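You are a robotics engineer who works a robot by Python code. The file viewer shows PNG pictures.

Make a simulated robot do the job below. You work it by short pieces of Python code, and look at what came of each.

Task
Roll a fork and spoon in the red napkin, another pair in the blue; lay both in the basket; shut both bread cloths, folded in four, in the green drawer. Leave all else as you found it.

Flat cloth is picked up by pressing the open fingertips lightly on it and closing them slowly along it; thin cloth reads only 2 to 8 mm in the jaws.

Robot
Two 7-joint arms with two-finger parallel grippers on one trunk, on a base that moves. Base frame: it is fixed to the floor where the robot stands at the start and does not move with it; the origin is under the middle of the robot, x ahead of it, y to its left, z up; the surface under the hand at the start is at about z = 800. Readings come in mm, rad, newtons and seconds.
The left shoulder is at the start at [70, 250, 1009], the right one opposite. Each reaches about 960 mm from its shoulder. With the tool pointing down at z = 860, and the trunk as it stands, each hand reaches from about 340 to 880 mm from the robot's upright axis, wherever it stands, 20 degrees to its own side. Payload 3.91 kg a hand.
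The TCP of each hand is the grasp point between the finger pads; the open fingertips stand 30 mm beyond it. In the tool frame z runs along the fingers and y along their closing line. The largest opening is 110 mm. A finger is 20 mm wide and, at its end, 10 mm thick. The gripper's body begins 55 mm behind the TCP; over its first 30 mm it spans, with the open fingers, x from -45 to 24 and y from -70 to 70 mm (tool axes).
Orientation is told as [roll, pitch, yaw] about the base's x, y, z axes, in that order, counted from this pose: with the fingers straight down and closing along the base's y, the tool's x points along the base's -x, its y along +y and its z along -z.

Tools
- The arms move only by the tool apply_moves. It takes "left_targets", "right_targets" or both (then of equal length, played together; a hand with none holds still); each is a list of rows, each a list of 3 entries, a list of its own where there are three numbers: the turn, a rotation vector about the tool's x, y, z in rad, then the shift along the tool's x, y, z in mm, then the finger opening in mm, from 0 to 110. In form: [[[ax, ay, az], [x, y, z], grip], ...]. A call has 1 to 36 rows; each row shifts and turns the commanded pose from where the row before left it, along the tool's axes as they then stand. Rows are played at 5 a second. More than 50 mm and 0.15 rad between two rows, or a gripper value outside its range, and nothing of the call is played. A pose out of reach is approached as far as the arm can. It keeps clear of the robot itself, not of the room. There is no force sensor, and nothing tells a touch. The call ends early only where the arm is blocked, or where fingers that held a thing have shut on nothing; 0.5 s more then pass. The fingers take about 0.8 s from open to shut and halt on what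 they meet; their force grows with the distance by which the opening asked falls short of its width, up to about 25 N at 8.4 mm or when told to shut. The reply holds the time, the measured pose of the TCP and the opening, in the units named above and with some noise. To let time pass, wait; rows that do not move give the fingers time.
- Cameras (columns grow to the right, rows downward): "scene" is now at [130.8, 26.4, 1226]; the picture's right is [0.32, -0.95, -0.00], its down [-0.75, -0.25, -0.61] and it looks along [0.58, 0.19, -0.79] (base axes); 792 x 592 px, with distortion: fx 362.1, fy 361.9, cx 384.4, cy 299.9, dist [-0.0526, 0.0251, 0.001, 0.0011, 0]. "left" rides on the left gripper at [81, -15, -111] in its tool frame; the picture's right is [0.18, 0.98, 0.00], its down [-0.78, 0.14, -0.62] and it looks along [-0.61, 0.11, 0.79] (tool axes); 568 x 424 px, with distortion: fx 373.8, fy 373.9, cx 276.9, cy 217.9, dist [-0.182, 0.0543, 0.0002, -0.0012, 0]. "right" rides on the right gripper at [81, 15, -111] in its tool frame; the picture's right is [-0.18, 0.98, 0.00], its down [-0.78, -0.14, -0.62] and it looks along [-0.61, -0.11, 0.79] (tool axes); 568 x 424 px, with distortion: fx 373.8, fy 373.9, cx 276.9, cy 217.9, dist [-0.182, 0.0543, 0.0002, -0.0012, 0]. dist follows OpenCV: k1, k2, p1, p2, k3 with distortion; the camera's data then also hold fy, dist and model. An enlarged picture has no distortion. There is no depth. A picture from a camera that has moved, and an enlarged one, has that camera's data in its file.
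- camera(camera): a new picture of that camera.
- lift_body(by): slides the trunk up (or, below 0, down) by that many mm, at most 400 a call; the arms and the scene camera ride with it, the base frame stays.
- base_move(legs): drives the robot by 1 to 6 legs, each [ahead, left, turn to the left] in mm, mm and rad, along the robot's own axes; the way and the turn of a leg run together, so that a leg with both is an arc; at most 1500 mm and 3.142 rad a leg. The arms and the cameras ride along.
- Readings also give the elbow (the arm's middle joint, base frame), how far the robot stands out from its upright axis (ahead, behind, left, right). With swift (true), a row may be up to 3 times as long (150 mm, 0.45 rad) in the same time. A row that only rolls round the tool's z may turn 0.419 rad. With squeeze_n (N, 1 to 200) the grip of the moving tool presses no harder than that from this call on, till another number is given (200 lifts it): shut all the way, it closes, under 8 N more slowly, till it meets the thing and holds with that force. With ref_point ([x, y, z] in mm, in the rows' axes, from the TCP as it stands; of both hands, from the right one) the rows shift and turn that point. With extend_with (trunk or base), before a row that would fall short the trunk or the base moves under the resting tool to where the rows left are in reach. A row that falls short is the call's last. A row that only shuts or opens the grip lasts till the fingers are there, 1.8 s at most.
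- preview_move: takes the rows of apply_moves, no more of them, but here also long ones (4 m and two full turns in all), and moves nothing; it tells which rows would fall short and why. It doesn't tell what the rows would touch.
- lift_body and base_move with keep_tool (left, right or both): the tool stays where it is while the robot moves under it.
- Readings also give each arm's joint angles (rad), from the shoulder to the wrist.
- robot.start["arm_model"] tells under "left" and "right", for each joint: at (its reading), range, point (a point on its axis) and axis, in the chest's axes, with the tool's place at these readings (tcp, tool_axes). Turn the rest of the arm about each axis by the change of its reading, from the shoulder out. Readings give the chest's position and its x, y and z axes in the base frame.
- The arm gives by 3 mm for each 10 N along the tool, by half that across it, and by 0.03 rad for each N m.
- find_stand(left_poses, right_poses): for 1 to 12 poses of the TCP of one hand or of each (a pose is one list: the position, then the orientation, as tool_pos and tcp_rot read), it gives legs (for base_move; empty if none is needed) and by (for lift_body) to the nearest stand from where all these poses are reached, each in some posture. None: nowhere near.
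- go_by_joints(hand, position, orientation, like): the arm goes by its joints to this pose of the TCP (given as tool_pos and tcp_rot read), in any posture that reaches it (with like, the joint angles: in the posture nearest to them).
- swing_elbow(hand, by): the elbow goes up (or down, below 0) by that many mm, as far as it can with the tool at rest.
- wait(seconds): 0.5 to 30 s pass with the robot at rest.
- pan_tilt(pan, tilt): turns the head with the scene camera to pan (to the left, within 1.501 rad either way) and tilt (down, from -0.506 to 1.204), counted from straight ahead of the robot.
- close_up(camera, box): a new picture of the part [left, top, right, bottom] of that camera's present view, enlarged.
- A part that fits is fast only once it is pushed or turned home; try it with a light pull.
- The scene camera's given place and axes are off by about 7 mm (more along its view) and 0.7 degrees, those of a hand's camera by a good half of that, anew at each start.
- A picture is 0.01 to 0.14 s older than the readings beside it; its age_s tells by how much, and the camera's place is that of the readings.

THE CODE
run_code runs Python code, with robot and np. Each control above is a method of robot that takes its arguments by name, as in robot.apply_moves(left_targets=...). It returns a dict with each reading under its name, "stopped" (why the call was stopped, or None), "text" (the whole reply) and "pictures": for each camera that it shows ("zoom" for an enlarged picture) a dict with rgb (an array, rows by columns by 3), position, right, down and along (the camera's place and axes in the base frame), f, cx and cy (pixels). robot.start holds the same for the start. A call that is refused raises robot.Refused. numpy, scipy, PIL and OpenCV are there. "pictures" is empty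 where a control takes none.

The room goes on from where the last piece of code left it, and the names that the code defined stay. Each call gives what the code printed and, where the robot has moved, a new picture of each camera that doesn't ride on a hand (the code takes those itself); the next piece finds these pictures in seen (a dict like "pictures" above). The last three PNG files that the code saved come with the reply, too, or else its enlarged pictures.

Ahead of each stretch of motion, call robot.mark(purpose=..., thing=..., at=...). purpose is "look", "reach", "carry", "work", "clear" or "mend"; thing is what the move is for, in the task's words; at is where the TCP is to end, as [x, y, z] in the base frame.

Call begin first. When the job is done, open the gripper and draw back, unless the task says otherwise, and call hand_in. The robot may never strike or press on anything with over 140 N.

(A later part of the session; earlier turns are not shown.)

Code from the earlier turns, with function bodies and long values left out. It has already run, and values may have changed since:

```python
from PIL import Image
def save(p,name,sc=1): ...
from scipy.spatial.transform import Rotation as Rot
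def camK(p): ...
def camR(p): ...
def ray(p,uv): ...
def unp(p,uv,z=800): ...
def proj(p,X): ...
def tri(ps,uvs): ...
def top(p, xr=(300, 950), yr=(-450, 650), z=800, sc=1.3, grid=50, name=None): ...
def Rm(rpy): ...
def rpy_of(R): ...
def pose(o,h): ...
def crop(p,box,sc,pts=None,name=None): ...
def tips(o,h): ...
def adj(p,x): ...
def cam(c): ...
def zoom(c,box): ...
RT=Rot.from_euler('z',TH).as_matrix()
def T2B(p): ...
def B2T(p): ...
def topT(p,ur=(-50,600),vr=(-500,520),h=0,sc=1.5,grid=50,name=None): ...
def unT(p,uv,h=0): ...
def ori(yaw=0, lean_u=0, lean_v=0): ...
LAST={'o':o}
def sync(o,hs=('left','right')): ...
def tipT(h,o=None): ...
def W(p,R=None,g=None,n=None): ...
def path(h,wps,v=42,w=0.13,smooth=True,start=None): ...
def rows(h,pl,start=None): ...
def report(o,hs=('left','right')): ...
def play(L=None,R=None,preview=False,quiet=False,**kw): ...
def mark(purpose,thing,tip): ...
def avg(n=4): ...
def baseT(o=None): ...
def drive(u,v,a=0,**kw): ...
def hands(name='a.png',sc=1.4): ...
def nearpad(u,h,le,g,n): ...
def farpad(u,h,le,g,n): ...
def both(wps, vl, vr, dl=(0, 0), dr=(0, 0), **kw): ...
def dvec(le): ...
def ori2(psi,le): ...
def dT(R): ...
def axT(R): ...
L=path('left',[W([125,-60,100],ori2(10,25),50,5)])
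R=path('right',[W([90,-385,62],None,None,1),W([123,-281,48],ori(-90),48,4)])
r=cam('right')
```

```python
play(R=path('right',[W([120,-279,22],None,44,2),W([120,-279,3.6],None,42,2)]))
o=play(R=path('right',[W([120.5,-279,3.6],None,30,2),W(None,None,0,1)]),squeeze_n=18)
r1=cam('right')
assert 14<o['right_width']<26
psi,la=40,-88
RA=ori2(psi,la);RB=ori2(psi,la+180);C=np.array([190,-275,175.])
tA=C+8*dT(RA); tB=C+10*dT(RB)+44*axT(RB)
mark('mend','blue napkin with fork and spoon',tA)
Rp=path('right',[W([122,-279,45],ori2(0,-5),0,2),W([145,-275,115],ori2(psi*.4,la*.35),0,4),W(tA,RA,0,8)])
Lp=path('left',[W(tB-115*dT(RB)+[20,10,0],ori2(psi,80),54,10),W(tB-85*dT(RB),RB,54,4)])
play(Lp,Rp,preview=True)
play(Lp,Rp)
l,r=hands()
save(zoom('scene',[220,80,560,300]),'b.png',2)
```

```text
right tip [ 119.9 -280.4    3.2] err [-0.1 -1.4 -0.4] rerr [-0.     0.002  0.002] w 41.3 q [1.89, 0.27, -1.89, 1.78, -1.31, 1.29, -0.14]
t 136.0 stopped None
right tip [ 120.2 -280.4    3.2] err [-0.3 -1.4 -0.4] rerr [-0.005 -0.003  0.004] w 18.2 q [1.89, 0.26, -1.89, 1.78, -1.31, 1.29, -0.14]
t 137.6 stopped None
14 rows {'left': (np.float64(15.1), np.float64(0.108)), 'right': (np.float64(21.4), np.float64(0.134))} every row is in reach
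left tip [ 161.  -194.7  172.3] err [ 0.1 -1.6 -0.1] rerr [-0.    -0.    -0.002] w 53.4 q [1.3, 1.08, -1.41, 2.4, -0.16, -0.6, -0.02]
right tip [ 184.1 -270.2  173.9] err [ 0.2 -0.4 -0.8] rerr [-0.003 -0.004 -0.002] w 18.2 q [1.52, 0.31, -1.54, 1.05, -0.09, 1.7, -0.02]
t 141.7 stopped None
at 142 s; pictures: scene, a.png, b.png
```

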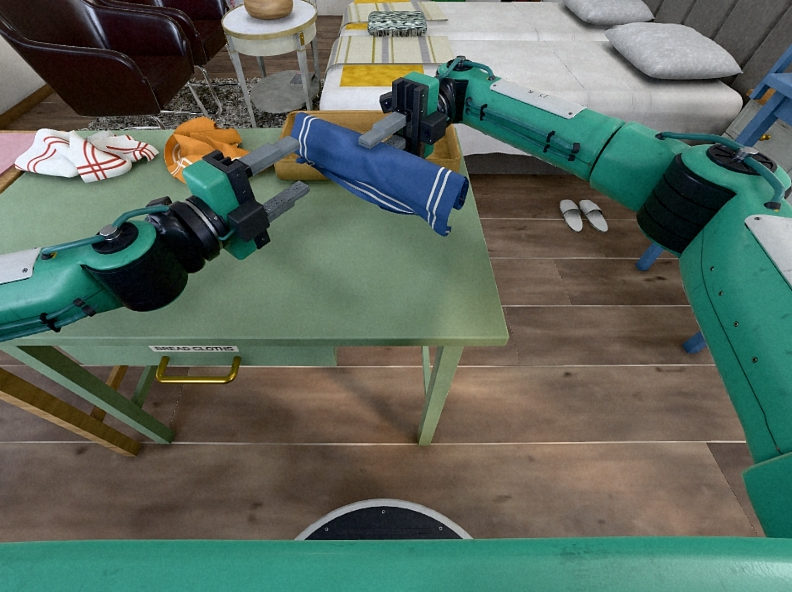

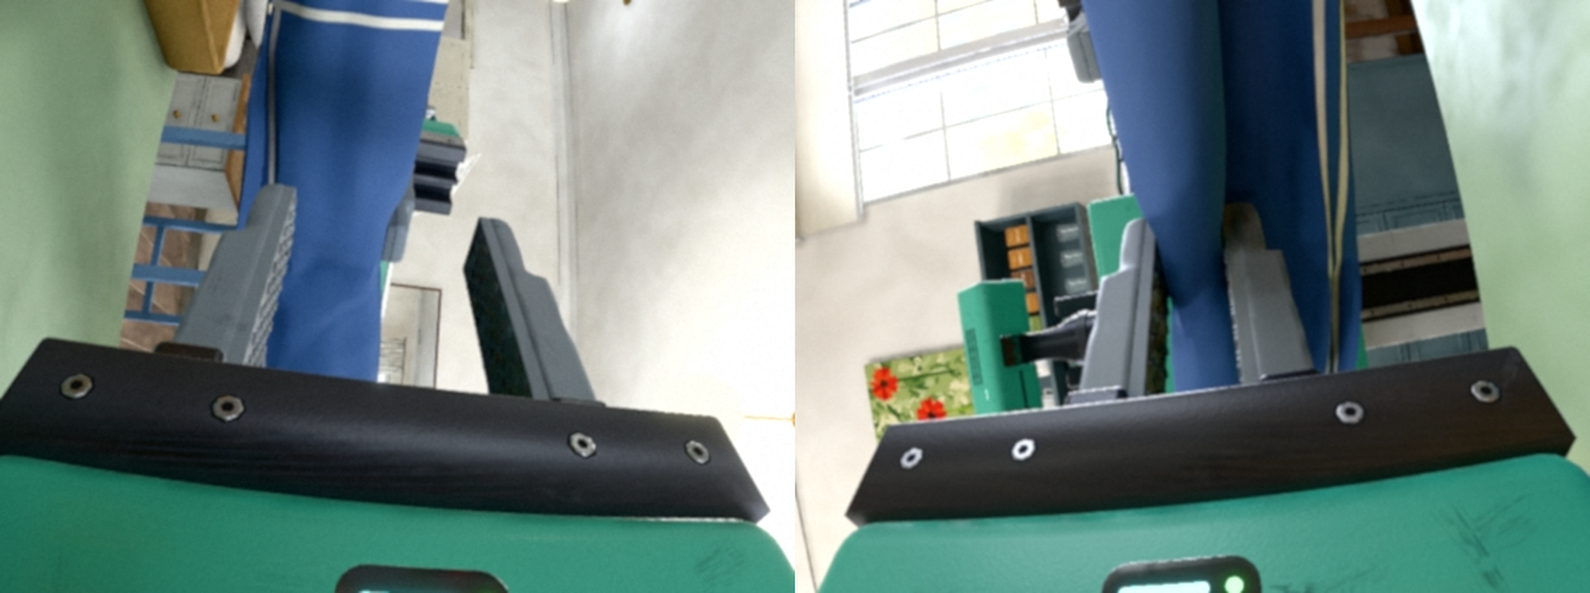

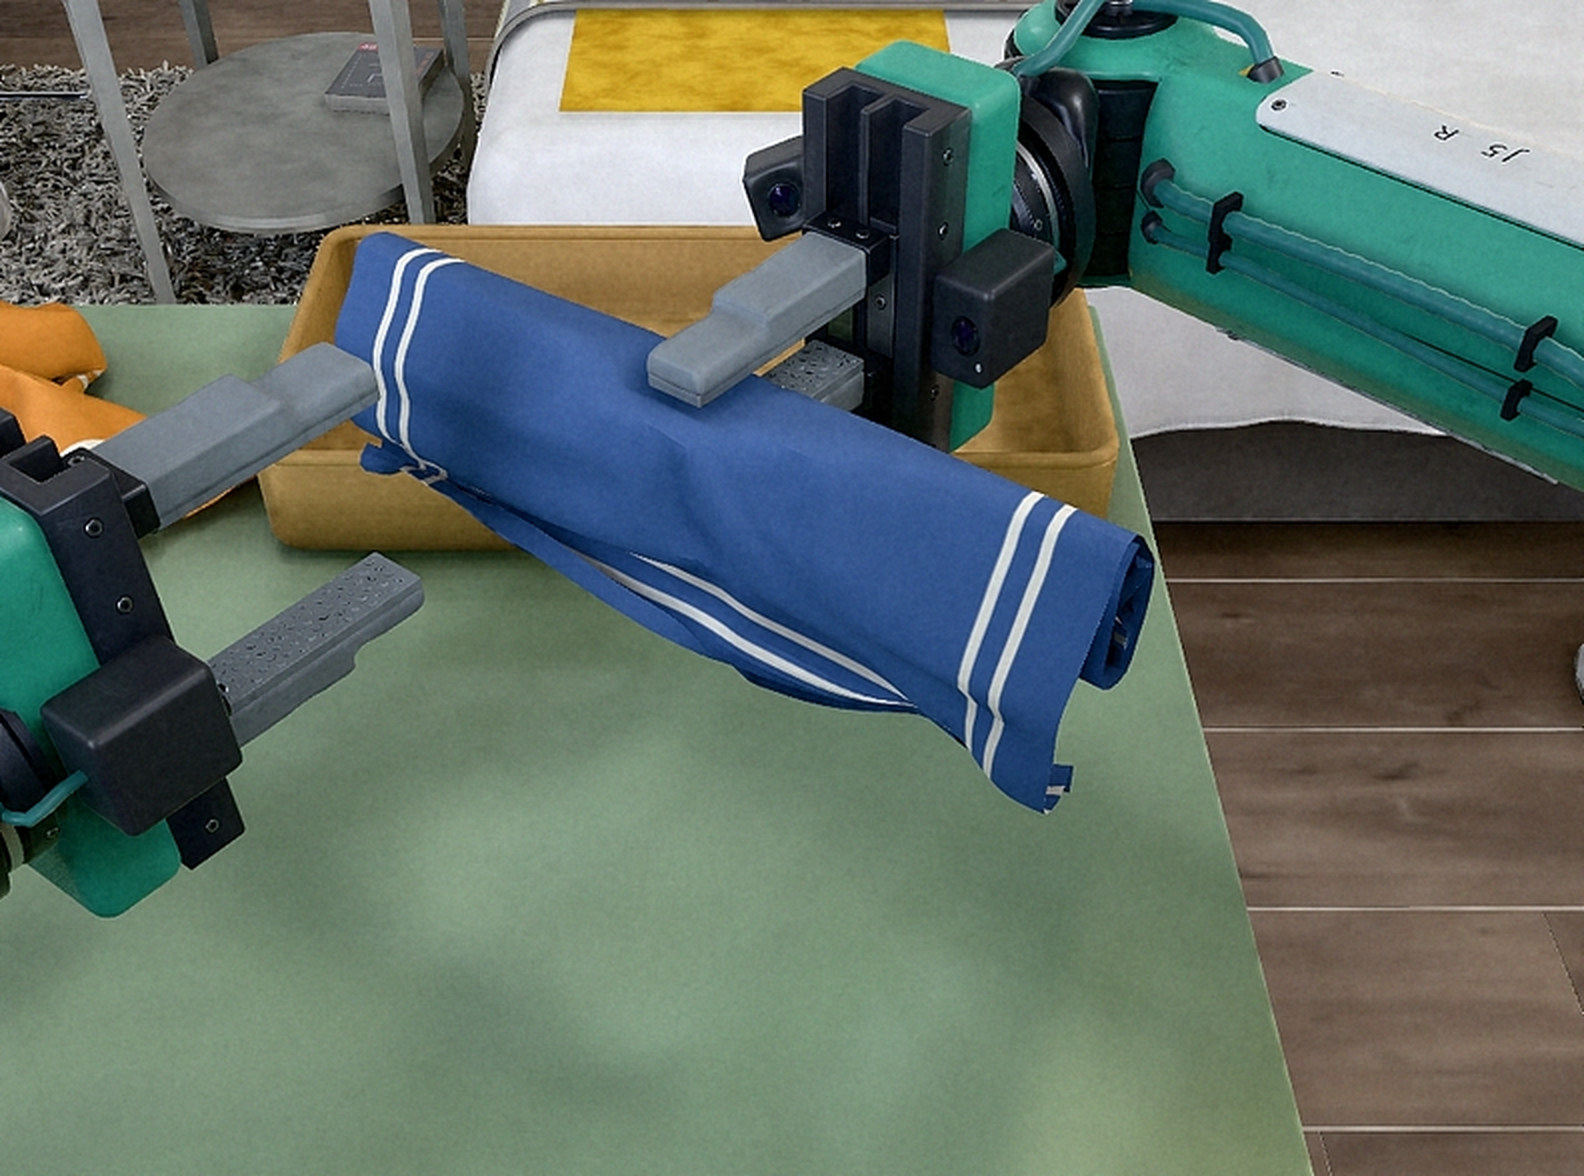

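```python
o=LAST['o']
a=crop(l,(150,60,400,280),4,tips(o,'right')+tips(o,'left')); s=cam('scene')
b=crop(s,(240,100,420,232),int(880/132),tips(o,'right')+tips(o,'left'))
Image.fromarray(a).save('a.png');Image.fromarray(b).save('b.png')
```

```text
at 142 s; pictures: a.png, b.png
```

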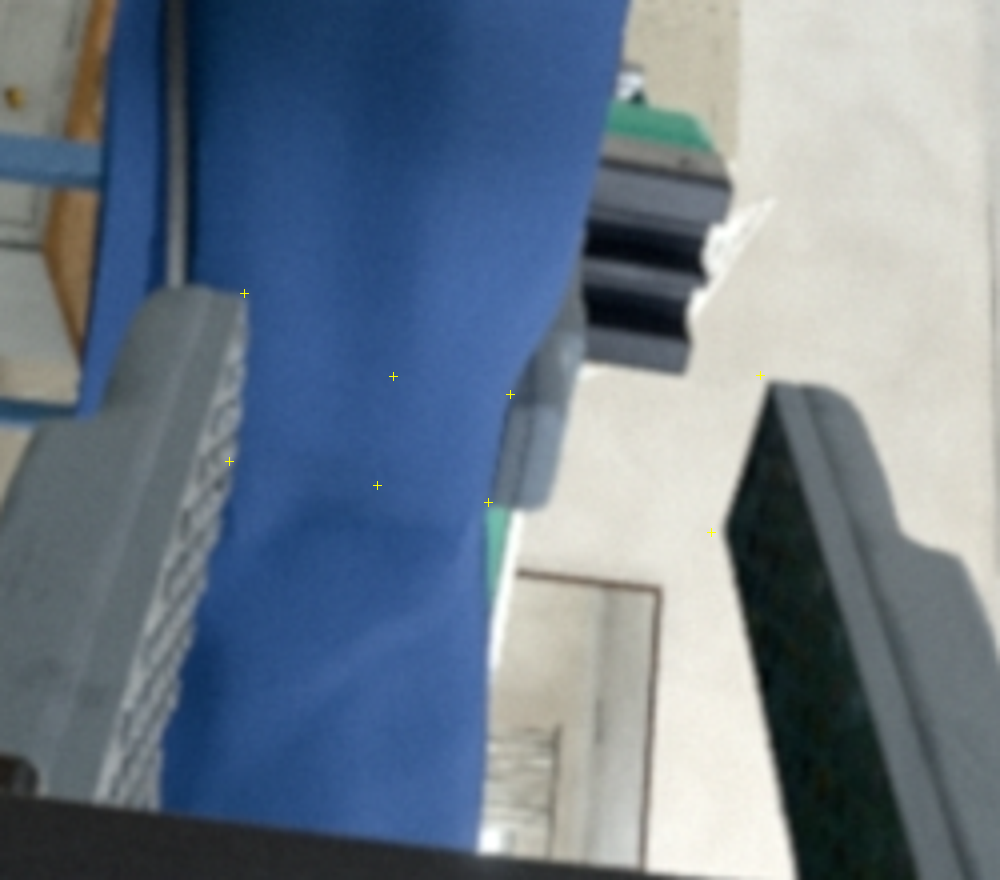

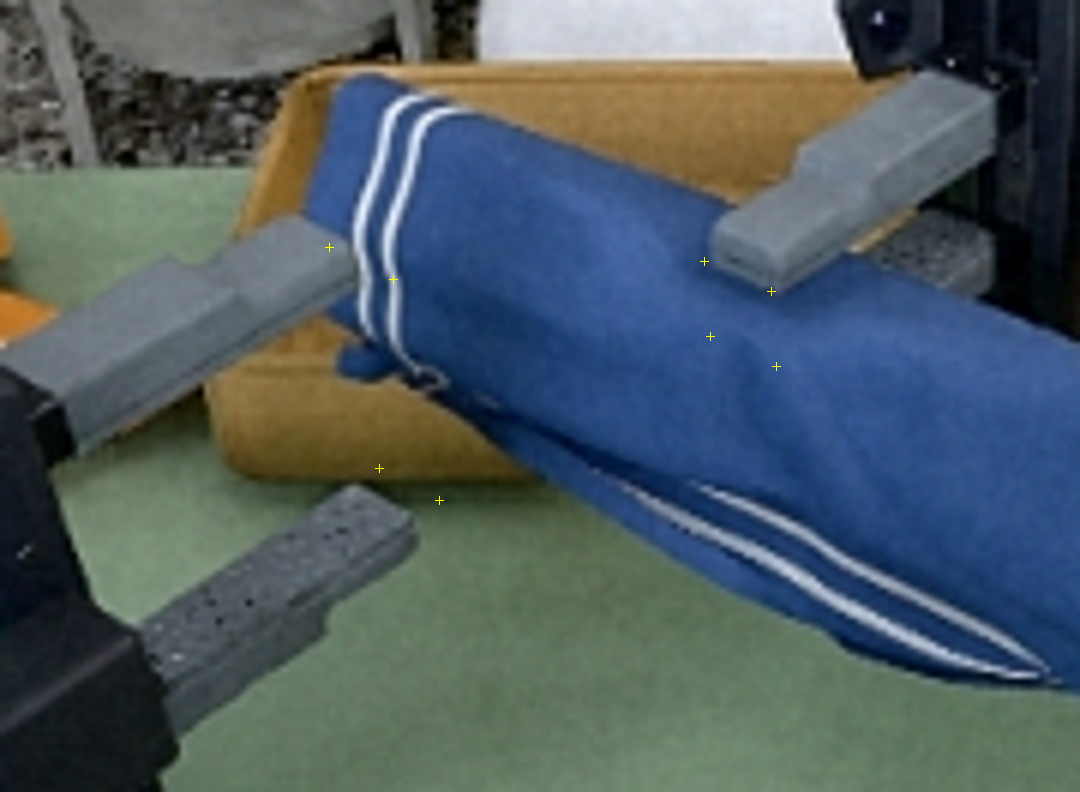

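```python
tB2=tB+8*dT(RB)+[0,0,-1]
mark('mend','blue napkin with fork and spoon',tB2)
play(path('left',[W(tB2-40*dT(RB),None,52,2),W(tB2,None,50,4)]))
l1=cam('left');z1=zoom('scene',[270,90,490,250])
o=play(path('left',[W(None,None,30,2),W(None,None,0,1)]),squeeze_n=20)
l,r=hands()
save(z1,'b.png',1.5);save(zoom('scene',[270,90,490,250]),'c.png',1.5)
```

```text
left tip [ 232.3 -254.3  175.1] err [ 0.2 -1.5  0.5] rerr [ 0.001  0.001 -0.004] w 50.6 q [1.36, 0.84, -1.44, 2.17, -0.12, -0.62, -0.05]
t 143.6 stopped None
left tip [ 231.4 -254.1  174.6] err [-0.7 -1.3 -0. ] rerr [-0.001 -0.002 -0.004] w 18.2 q [1.36, 0.84, -1.44, 2.17, -0.12, -0.62, -0.04]
t 146.1 stopped None
at 146 s; pictures: scene, a.png, b.png, c.png
```

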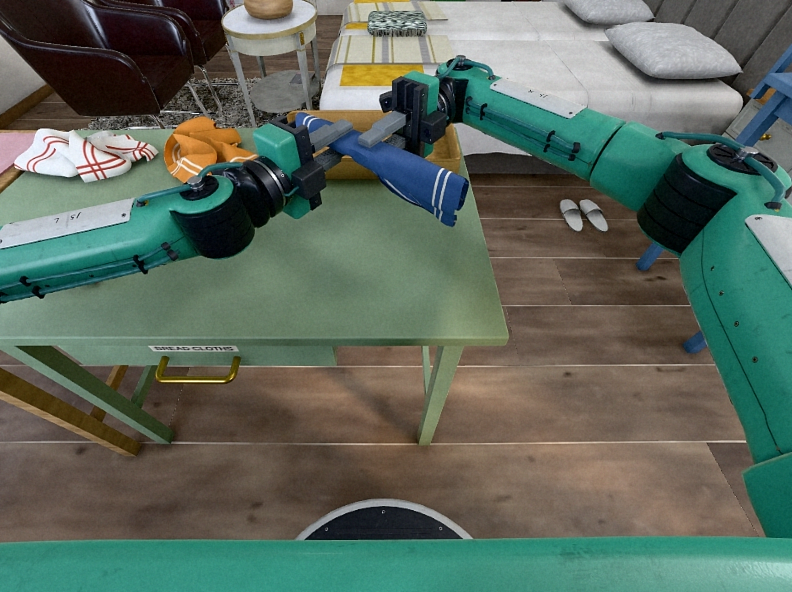

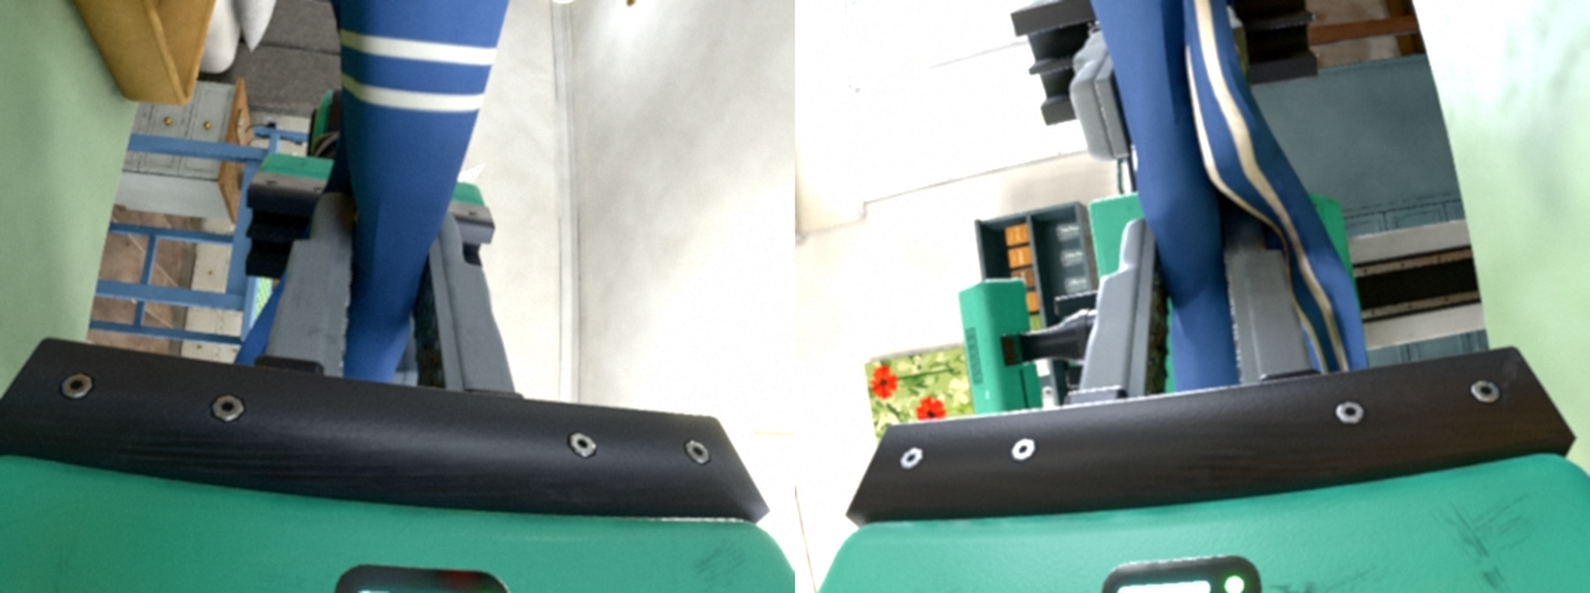

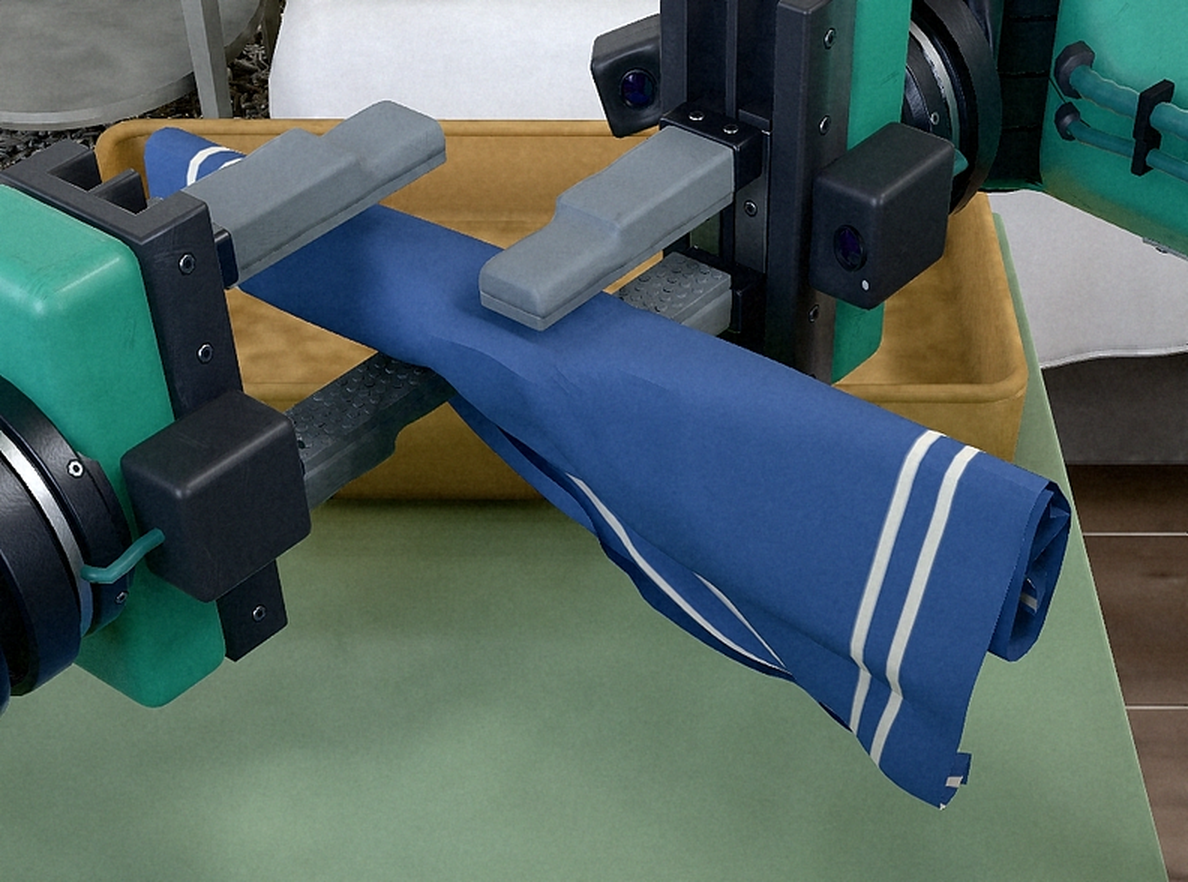

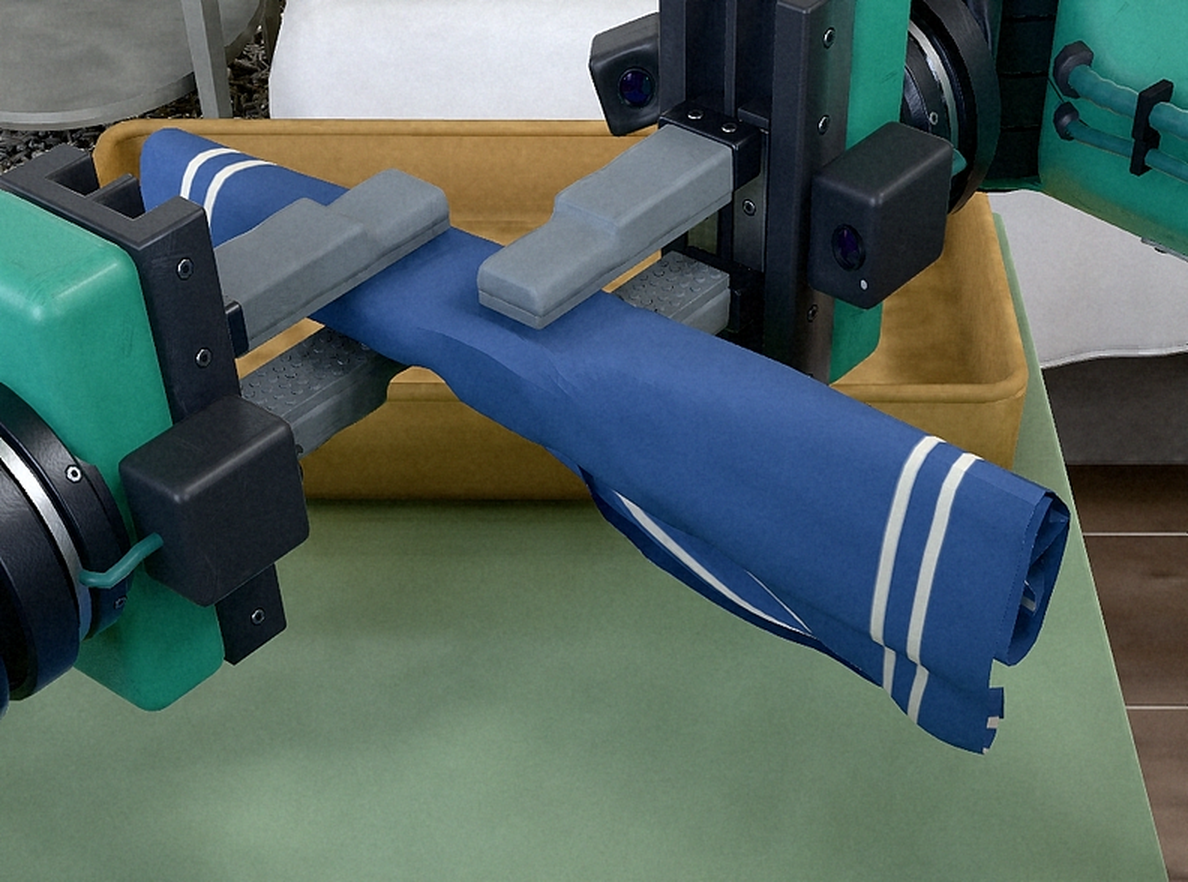

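```python
mark('clear','blue napkin with fork and spoon',tA-70*dT(RA))
play(R=path('right',[W(None,None,36,2),W(tA-45*dT(RA),None,40,2)]),quiet=True)
mark('carry','blue napkin with fork and spoon',[300,-210,115])
Lp=path('left',[W(tB2-12*dT(RB)+[0,10,0],ori2(38,84),0,2),W([240,-215,150],ori2(20,45),0,6),W([290,-210,112],ori2(0,6),0,6)])
Rp=path('right',[W(tA-100*dT(RA)+[-10,-30,0],ori2(40,-75),44,3),W([200,-520,170],ori2(30,-20),44,11)])
play(Lp,Rp,preview=True)
play(Lp,Rp)
l,r=hands()
save(zoom('scene',[250,100,500,260]),'b.png',2)
```

```text
14 rows {'left': (np.float64(15.7), np.float64(0.127)), 'right': (np.float64(27.5), np.float64(0.089))} every row is in reach
left tip [ 289.8 -211.6  111.8] err [-0.2 -1.6 -0.2] rerr [ 0.003  0.    -0.002] w 18.2 q [1.88, 0.37, -1.72, 1.36, 1.76, -1.54, -0.6]
right tip [ 199.9 -521.5  169.9] err [-0.1 -1.5 -0.1] rerr [-0.001 -0.002  0.003] w 43.5 q [2.18, 0.63, -2.1, 1.42, -0.76, 1.65, -0.4]
t 151.2 stopped None
at 152 s; pictures: scene, a.png, b.png
```

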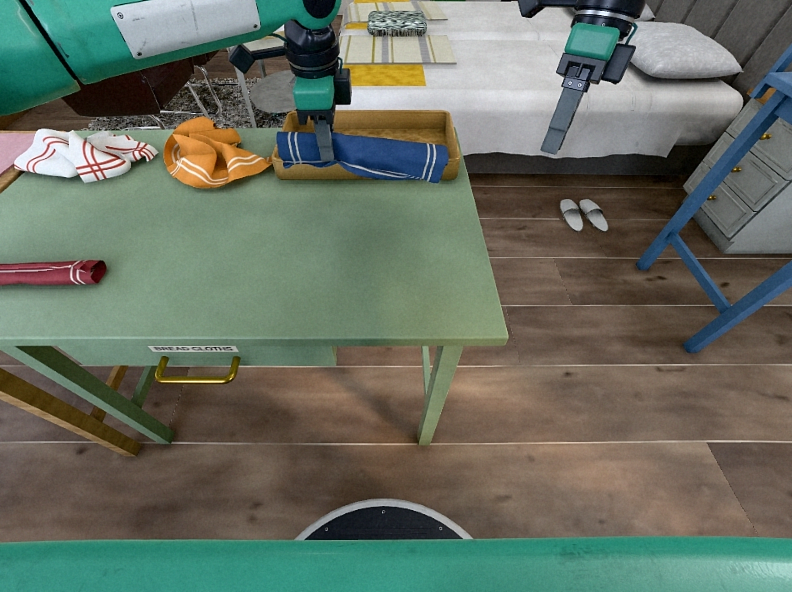

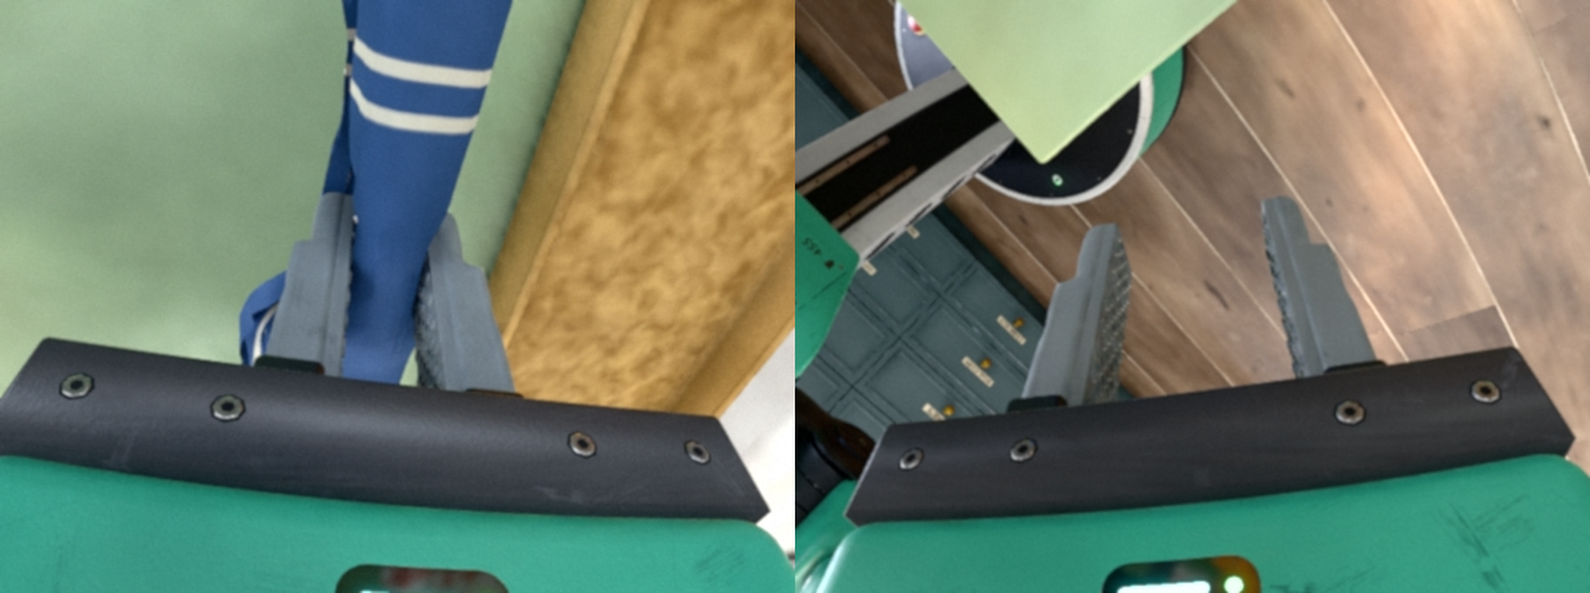

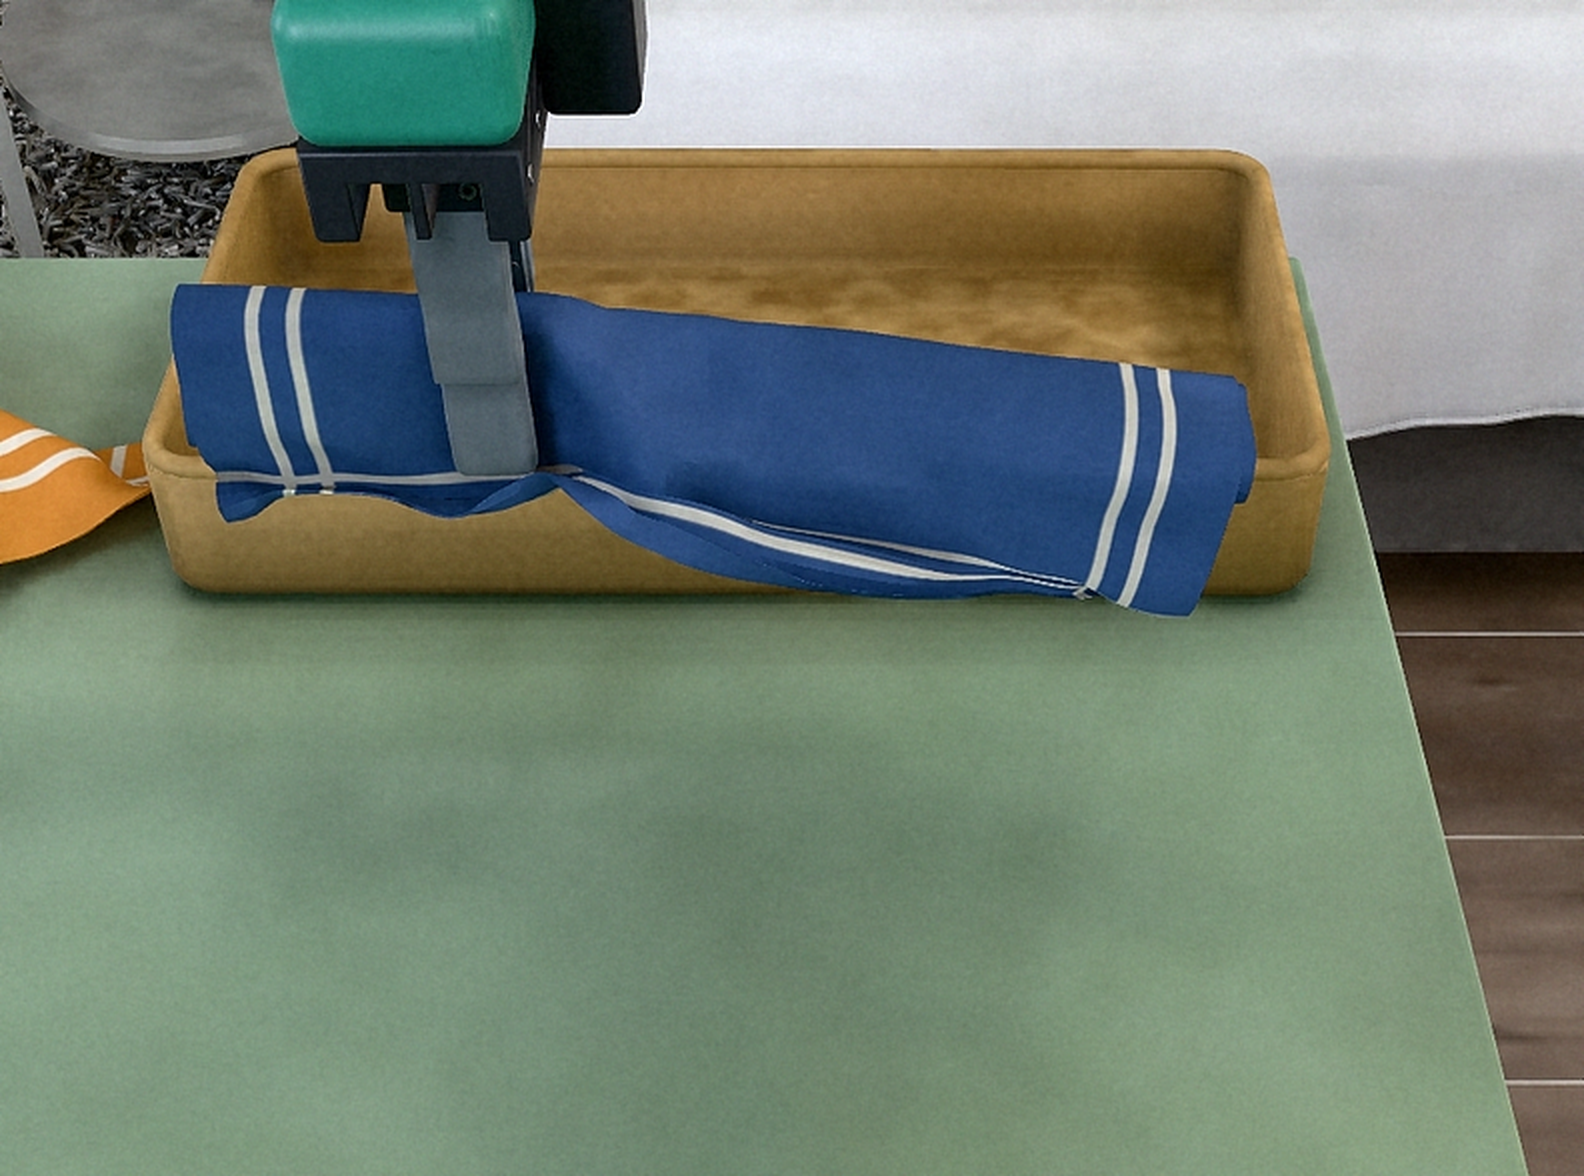

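```python
s=cam('scene')
print('leg foot',unT(s,(425,445),-800).round(0),'base front',unT(s,(383,499),-800+280).round(0),unT(s,(383,499),-800+200).round(0))
print(LAST['o']['stands out'])
mark('carry','blue napkin with fork and spoon',[420,-210,112])
o=drive(-262,-280,0)
s=cam('scene');l=cam('left')
a=topT(l,ur=(340,620),vr=(-420,-60),h=5,sc=2.6,grid=20);save(a,'a.png')
```

```text
leg foot [  92. -433. -800.] base front [-113. -297. -520.] [-100. -297. -600.]
[730.0, 290.0, 460.0, 560.0]
leg [ 1.32281e+02  1.51630e+01 -2.00000e-03] -> [-2.66689e+02 -2.82399e+02  1.00000e-03] None
left tip [ 422.8 -199.5  111.3] err [0. 0. 0.] rerr [0. 0. 0.] w 18.2 q [1.88, 0.37, -1.72, 1.36, 1.76, -1.54, -0.6]
right tip [ 332.2 -508.8  168.9] err [0. 0. 0.] rerr [0. 0. 0.] w 43.5 q [2.18, 0.63, -2.1, 1.42, -0.76, 1.65, -0.4]
t 156.9 stopped None
at 157 s; pictures: scene, a.png
```

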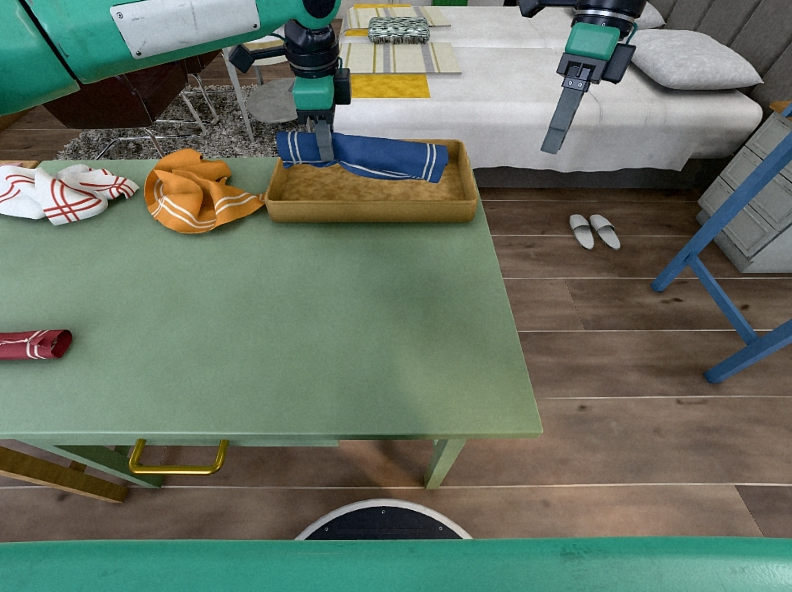

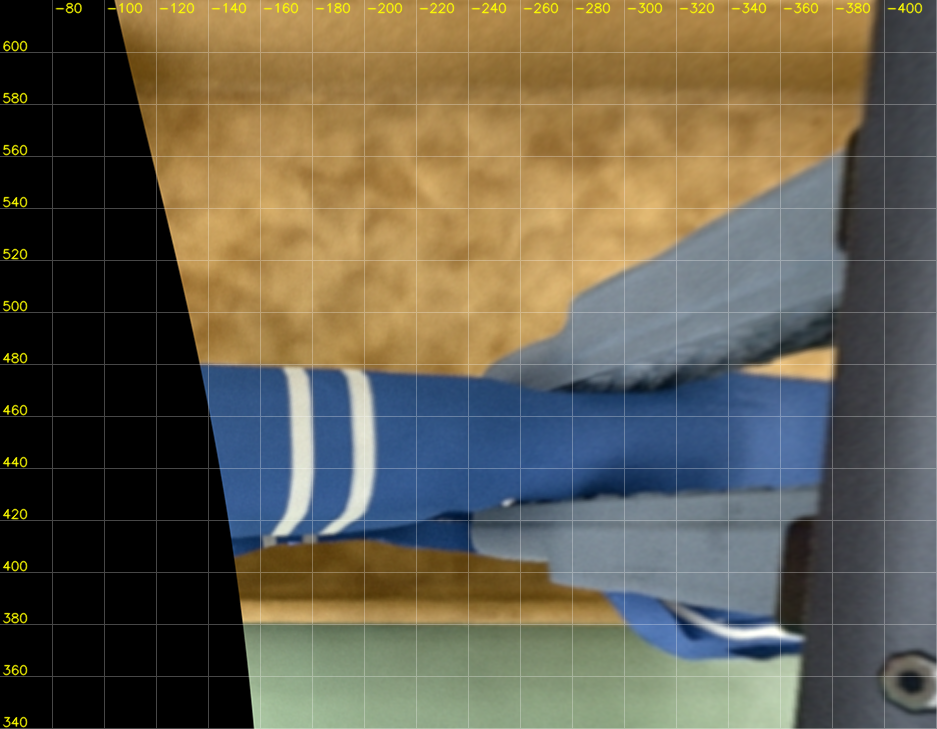

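```python
mark('carry','blue napkin with fork and spoon',[495,-210,9])
Lp=path('left',[W([510,-210,92],ori2(0,8),0,3),W([550,-210,50],ori2(0,10),0,3),W([540,-210,26],ori2(0,8),0,2),W([518,-210,15],ori2(0,4),0,2),W([495,-210,11],ori2(0,0),0,3)])
play(Lp,preview=True)
play(Lp)
l=cam('left');save(l,'a.png',2)
save(zoom('scene',[255,120,495,240]),'b.png',2)
```

```text
13 rows {'left': (np.float64(35.2), np.float64(0.035))} every row is in reach
left tip [ 494.2 -208.6   11.6] err [-0.8  1.4  0.6] rerr [ 0.004  0.    -0.002] w 18.2 q [1.69, 0.18, -1.74, 0.92, 1.75, -1.52, -0.84]
t 161.2 stopped None
at 161 s; pictures: scene, a.png, b.png
```

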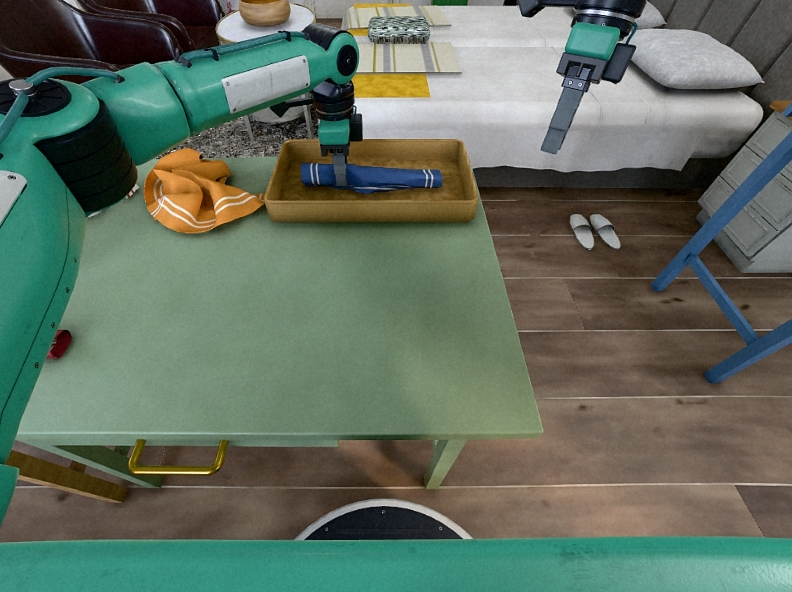

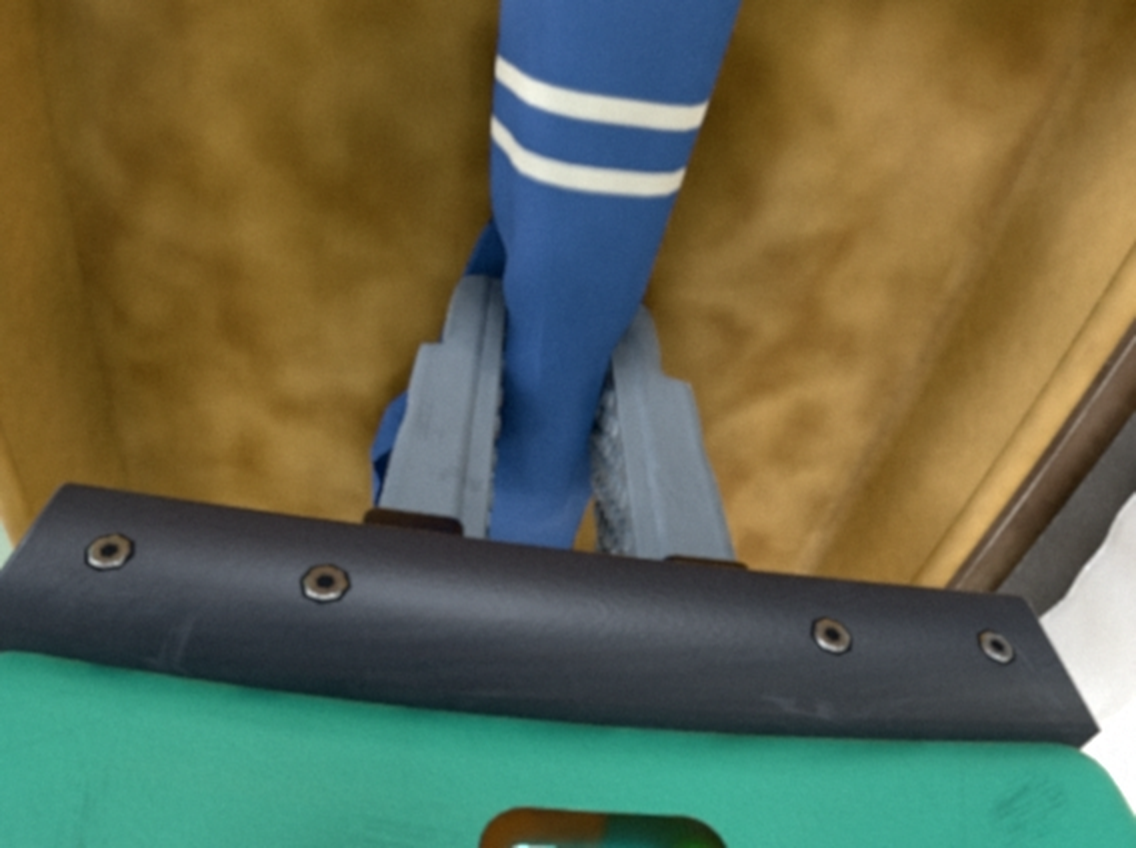

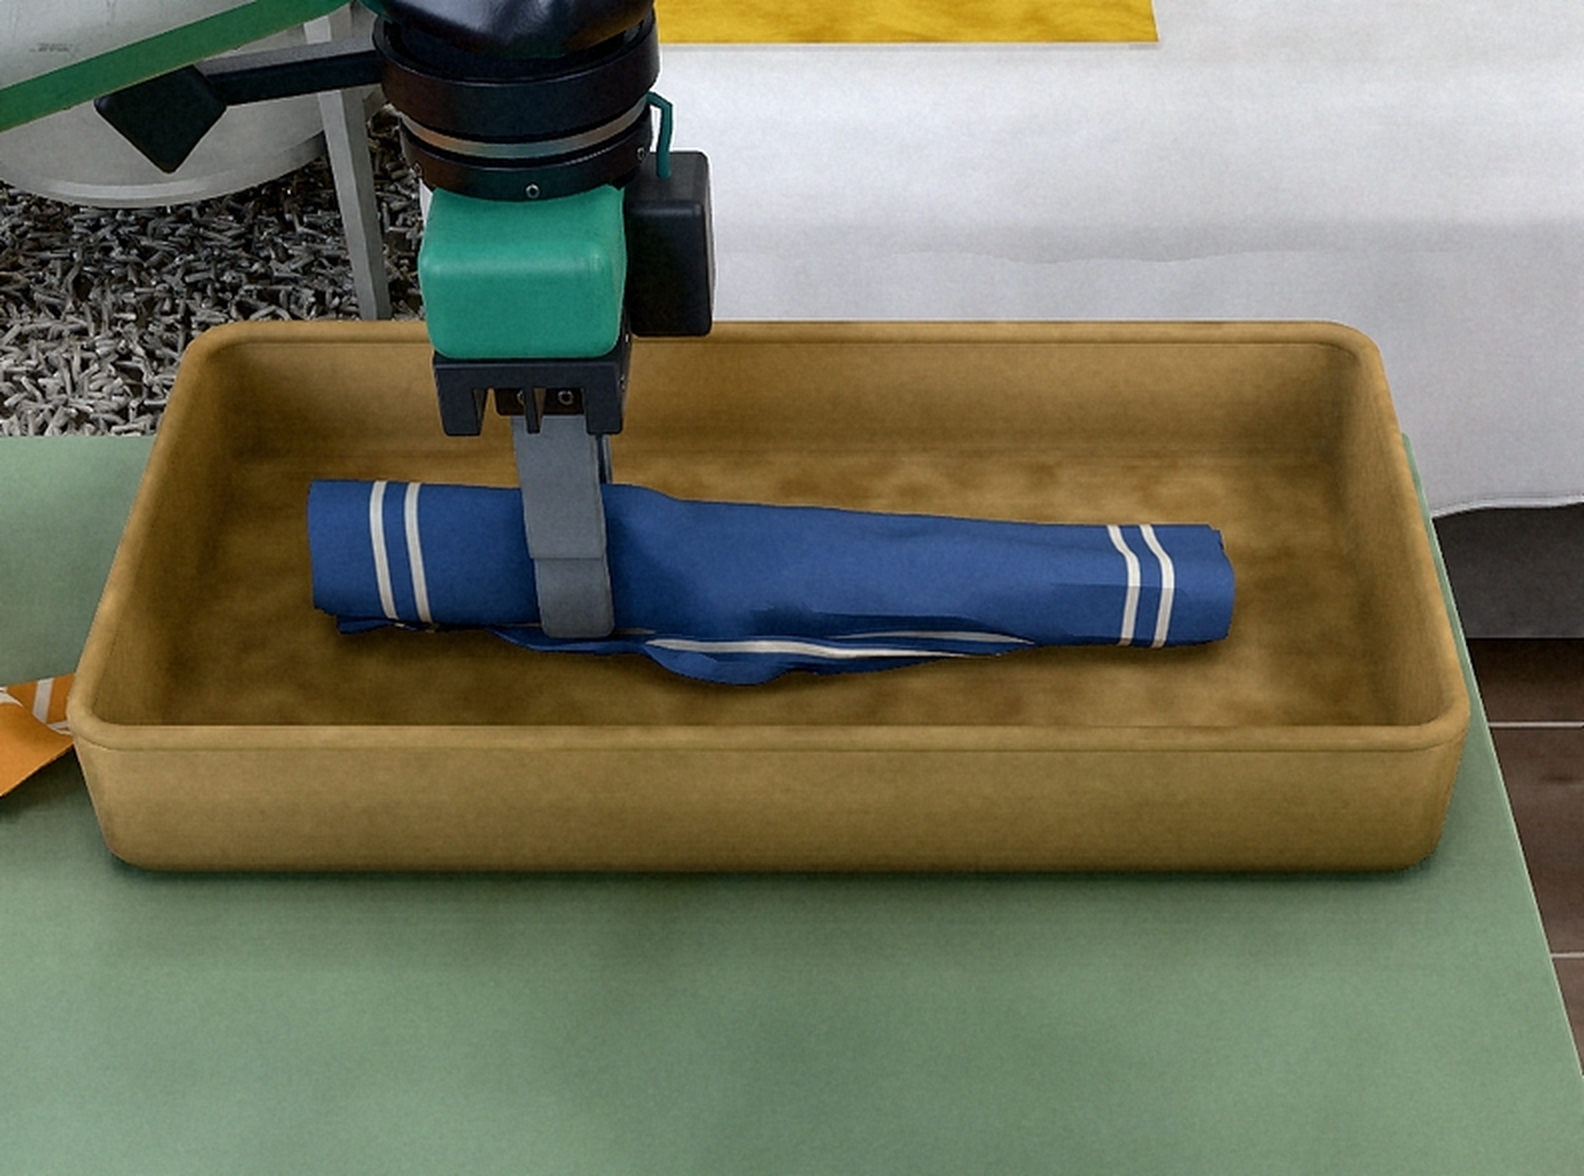

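```python
play(path('left',[W([491,-210,6],None,0,2)]))
mark('clear','blue napkin with fork and spoon',[488,-210,70])
play(path('left',[W(None,None,36,2),W([490,-210,45],None,40,2),W([470,-195,85],None,44,2)]),squeeze_n=200)
l=cam('left');save(l,'a.png',2)
save(zoom('scene',[255,120,495,240]),'b.png',2)
```

```text
left tip [ 490.1 -209.3    6.8] err [-0.9  0.7  0.8] rerr [ 0.002  0.    -0.002] w 18.2 q [1.68, 0.19, -1.74, 0.95, 1.74, -1.51, -0.83]
t 162.1 stopped None
left tip [ 469.1 -194.    85.4] err [-0.9  1.   0.4] rerr [-0.005  0.001 -0.   ] w 44.2 q [1.79, 0.26, -1.71, 1.05, 1.8, -1.6, -0.79]
t 164.0 stopped None
at 164 s; pictures: scene, a.png, b.png
```

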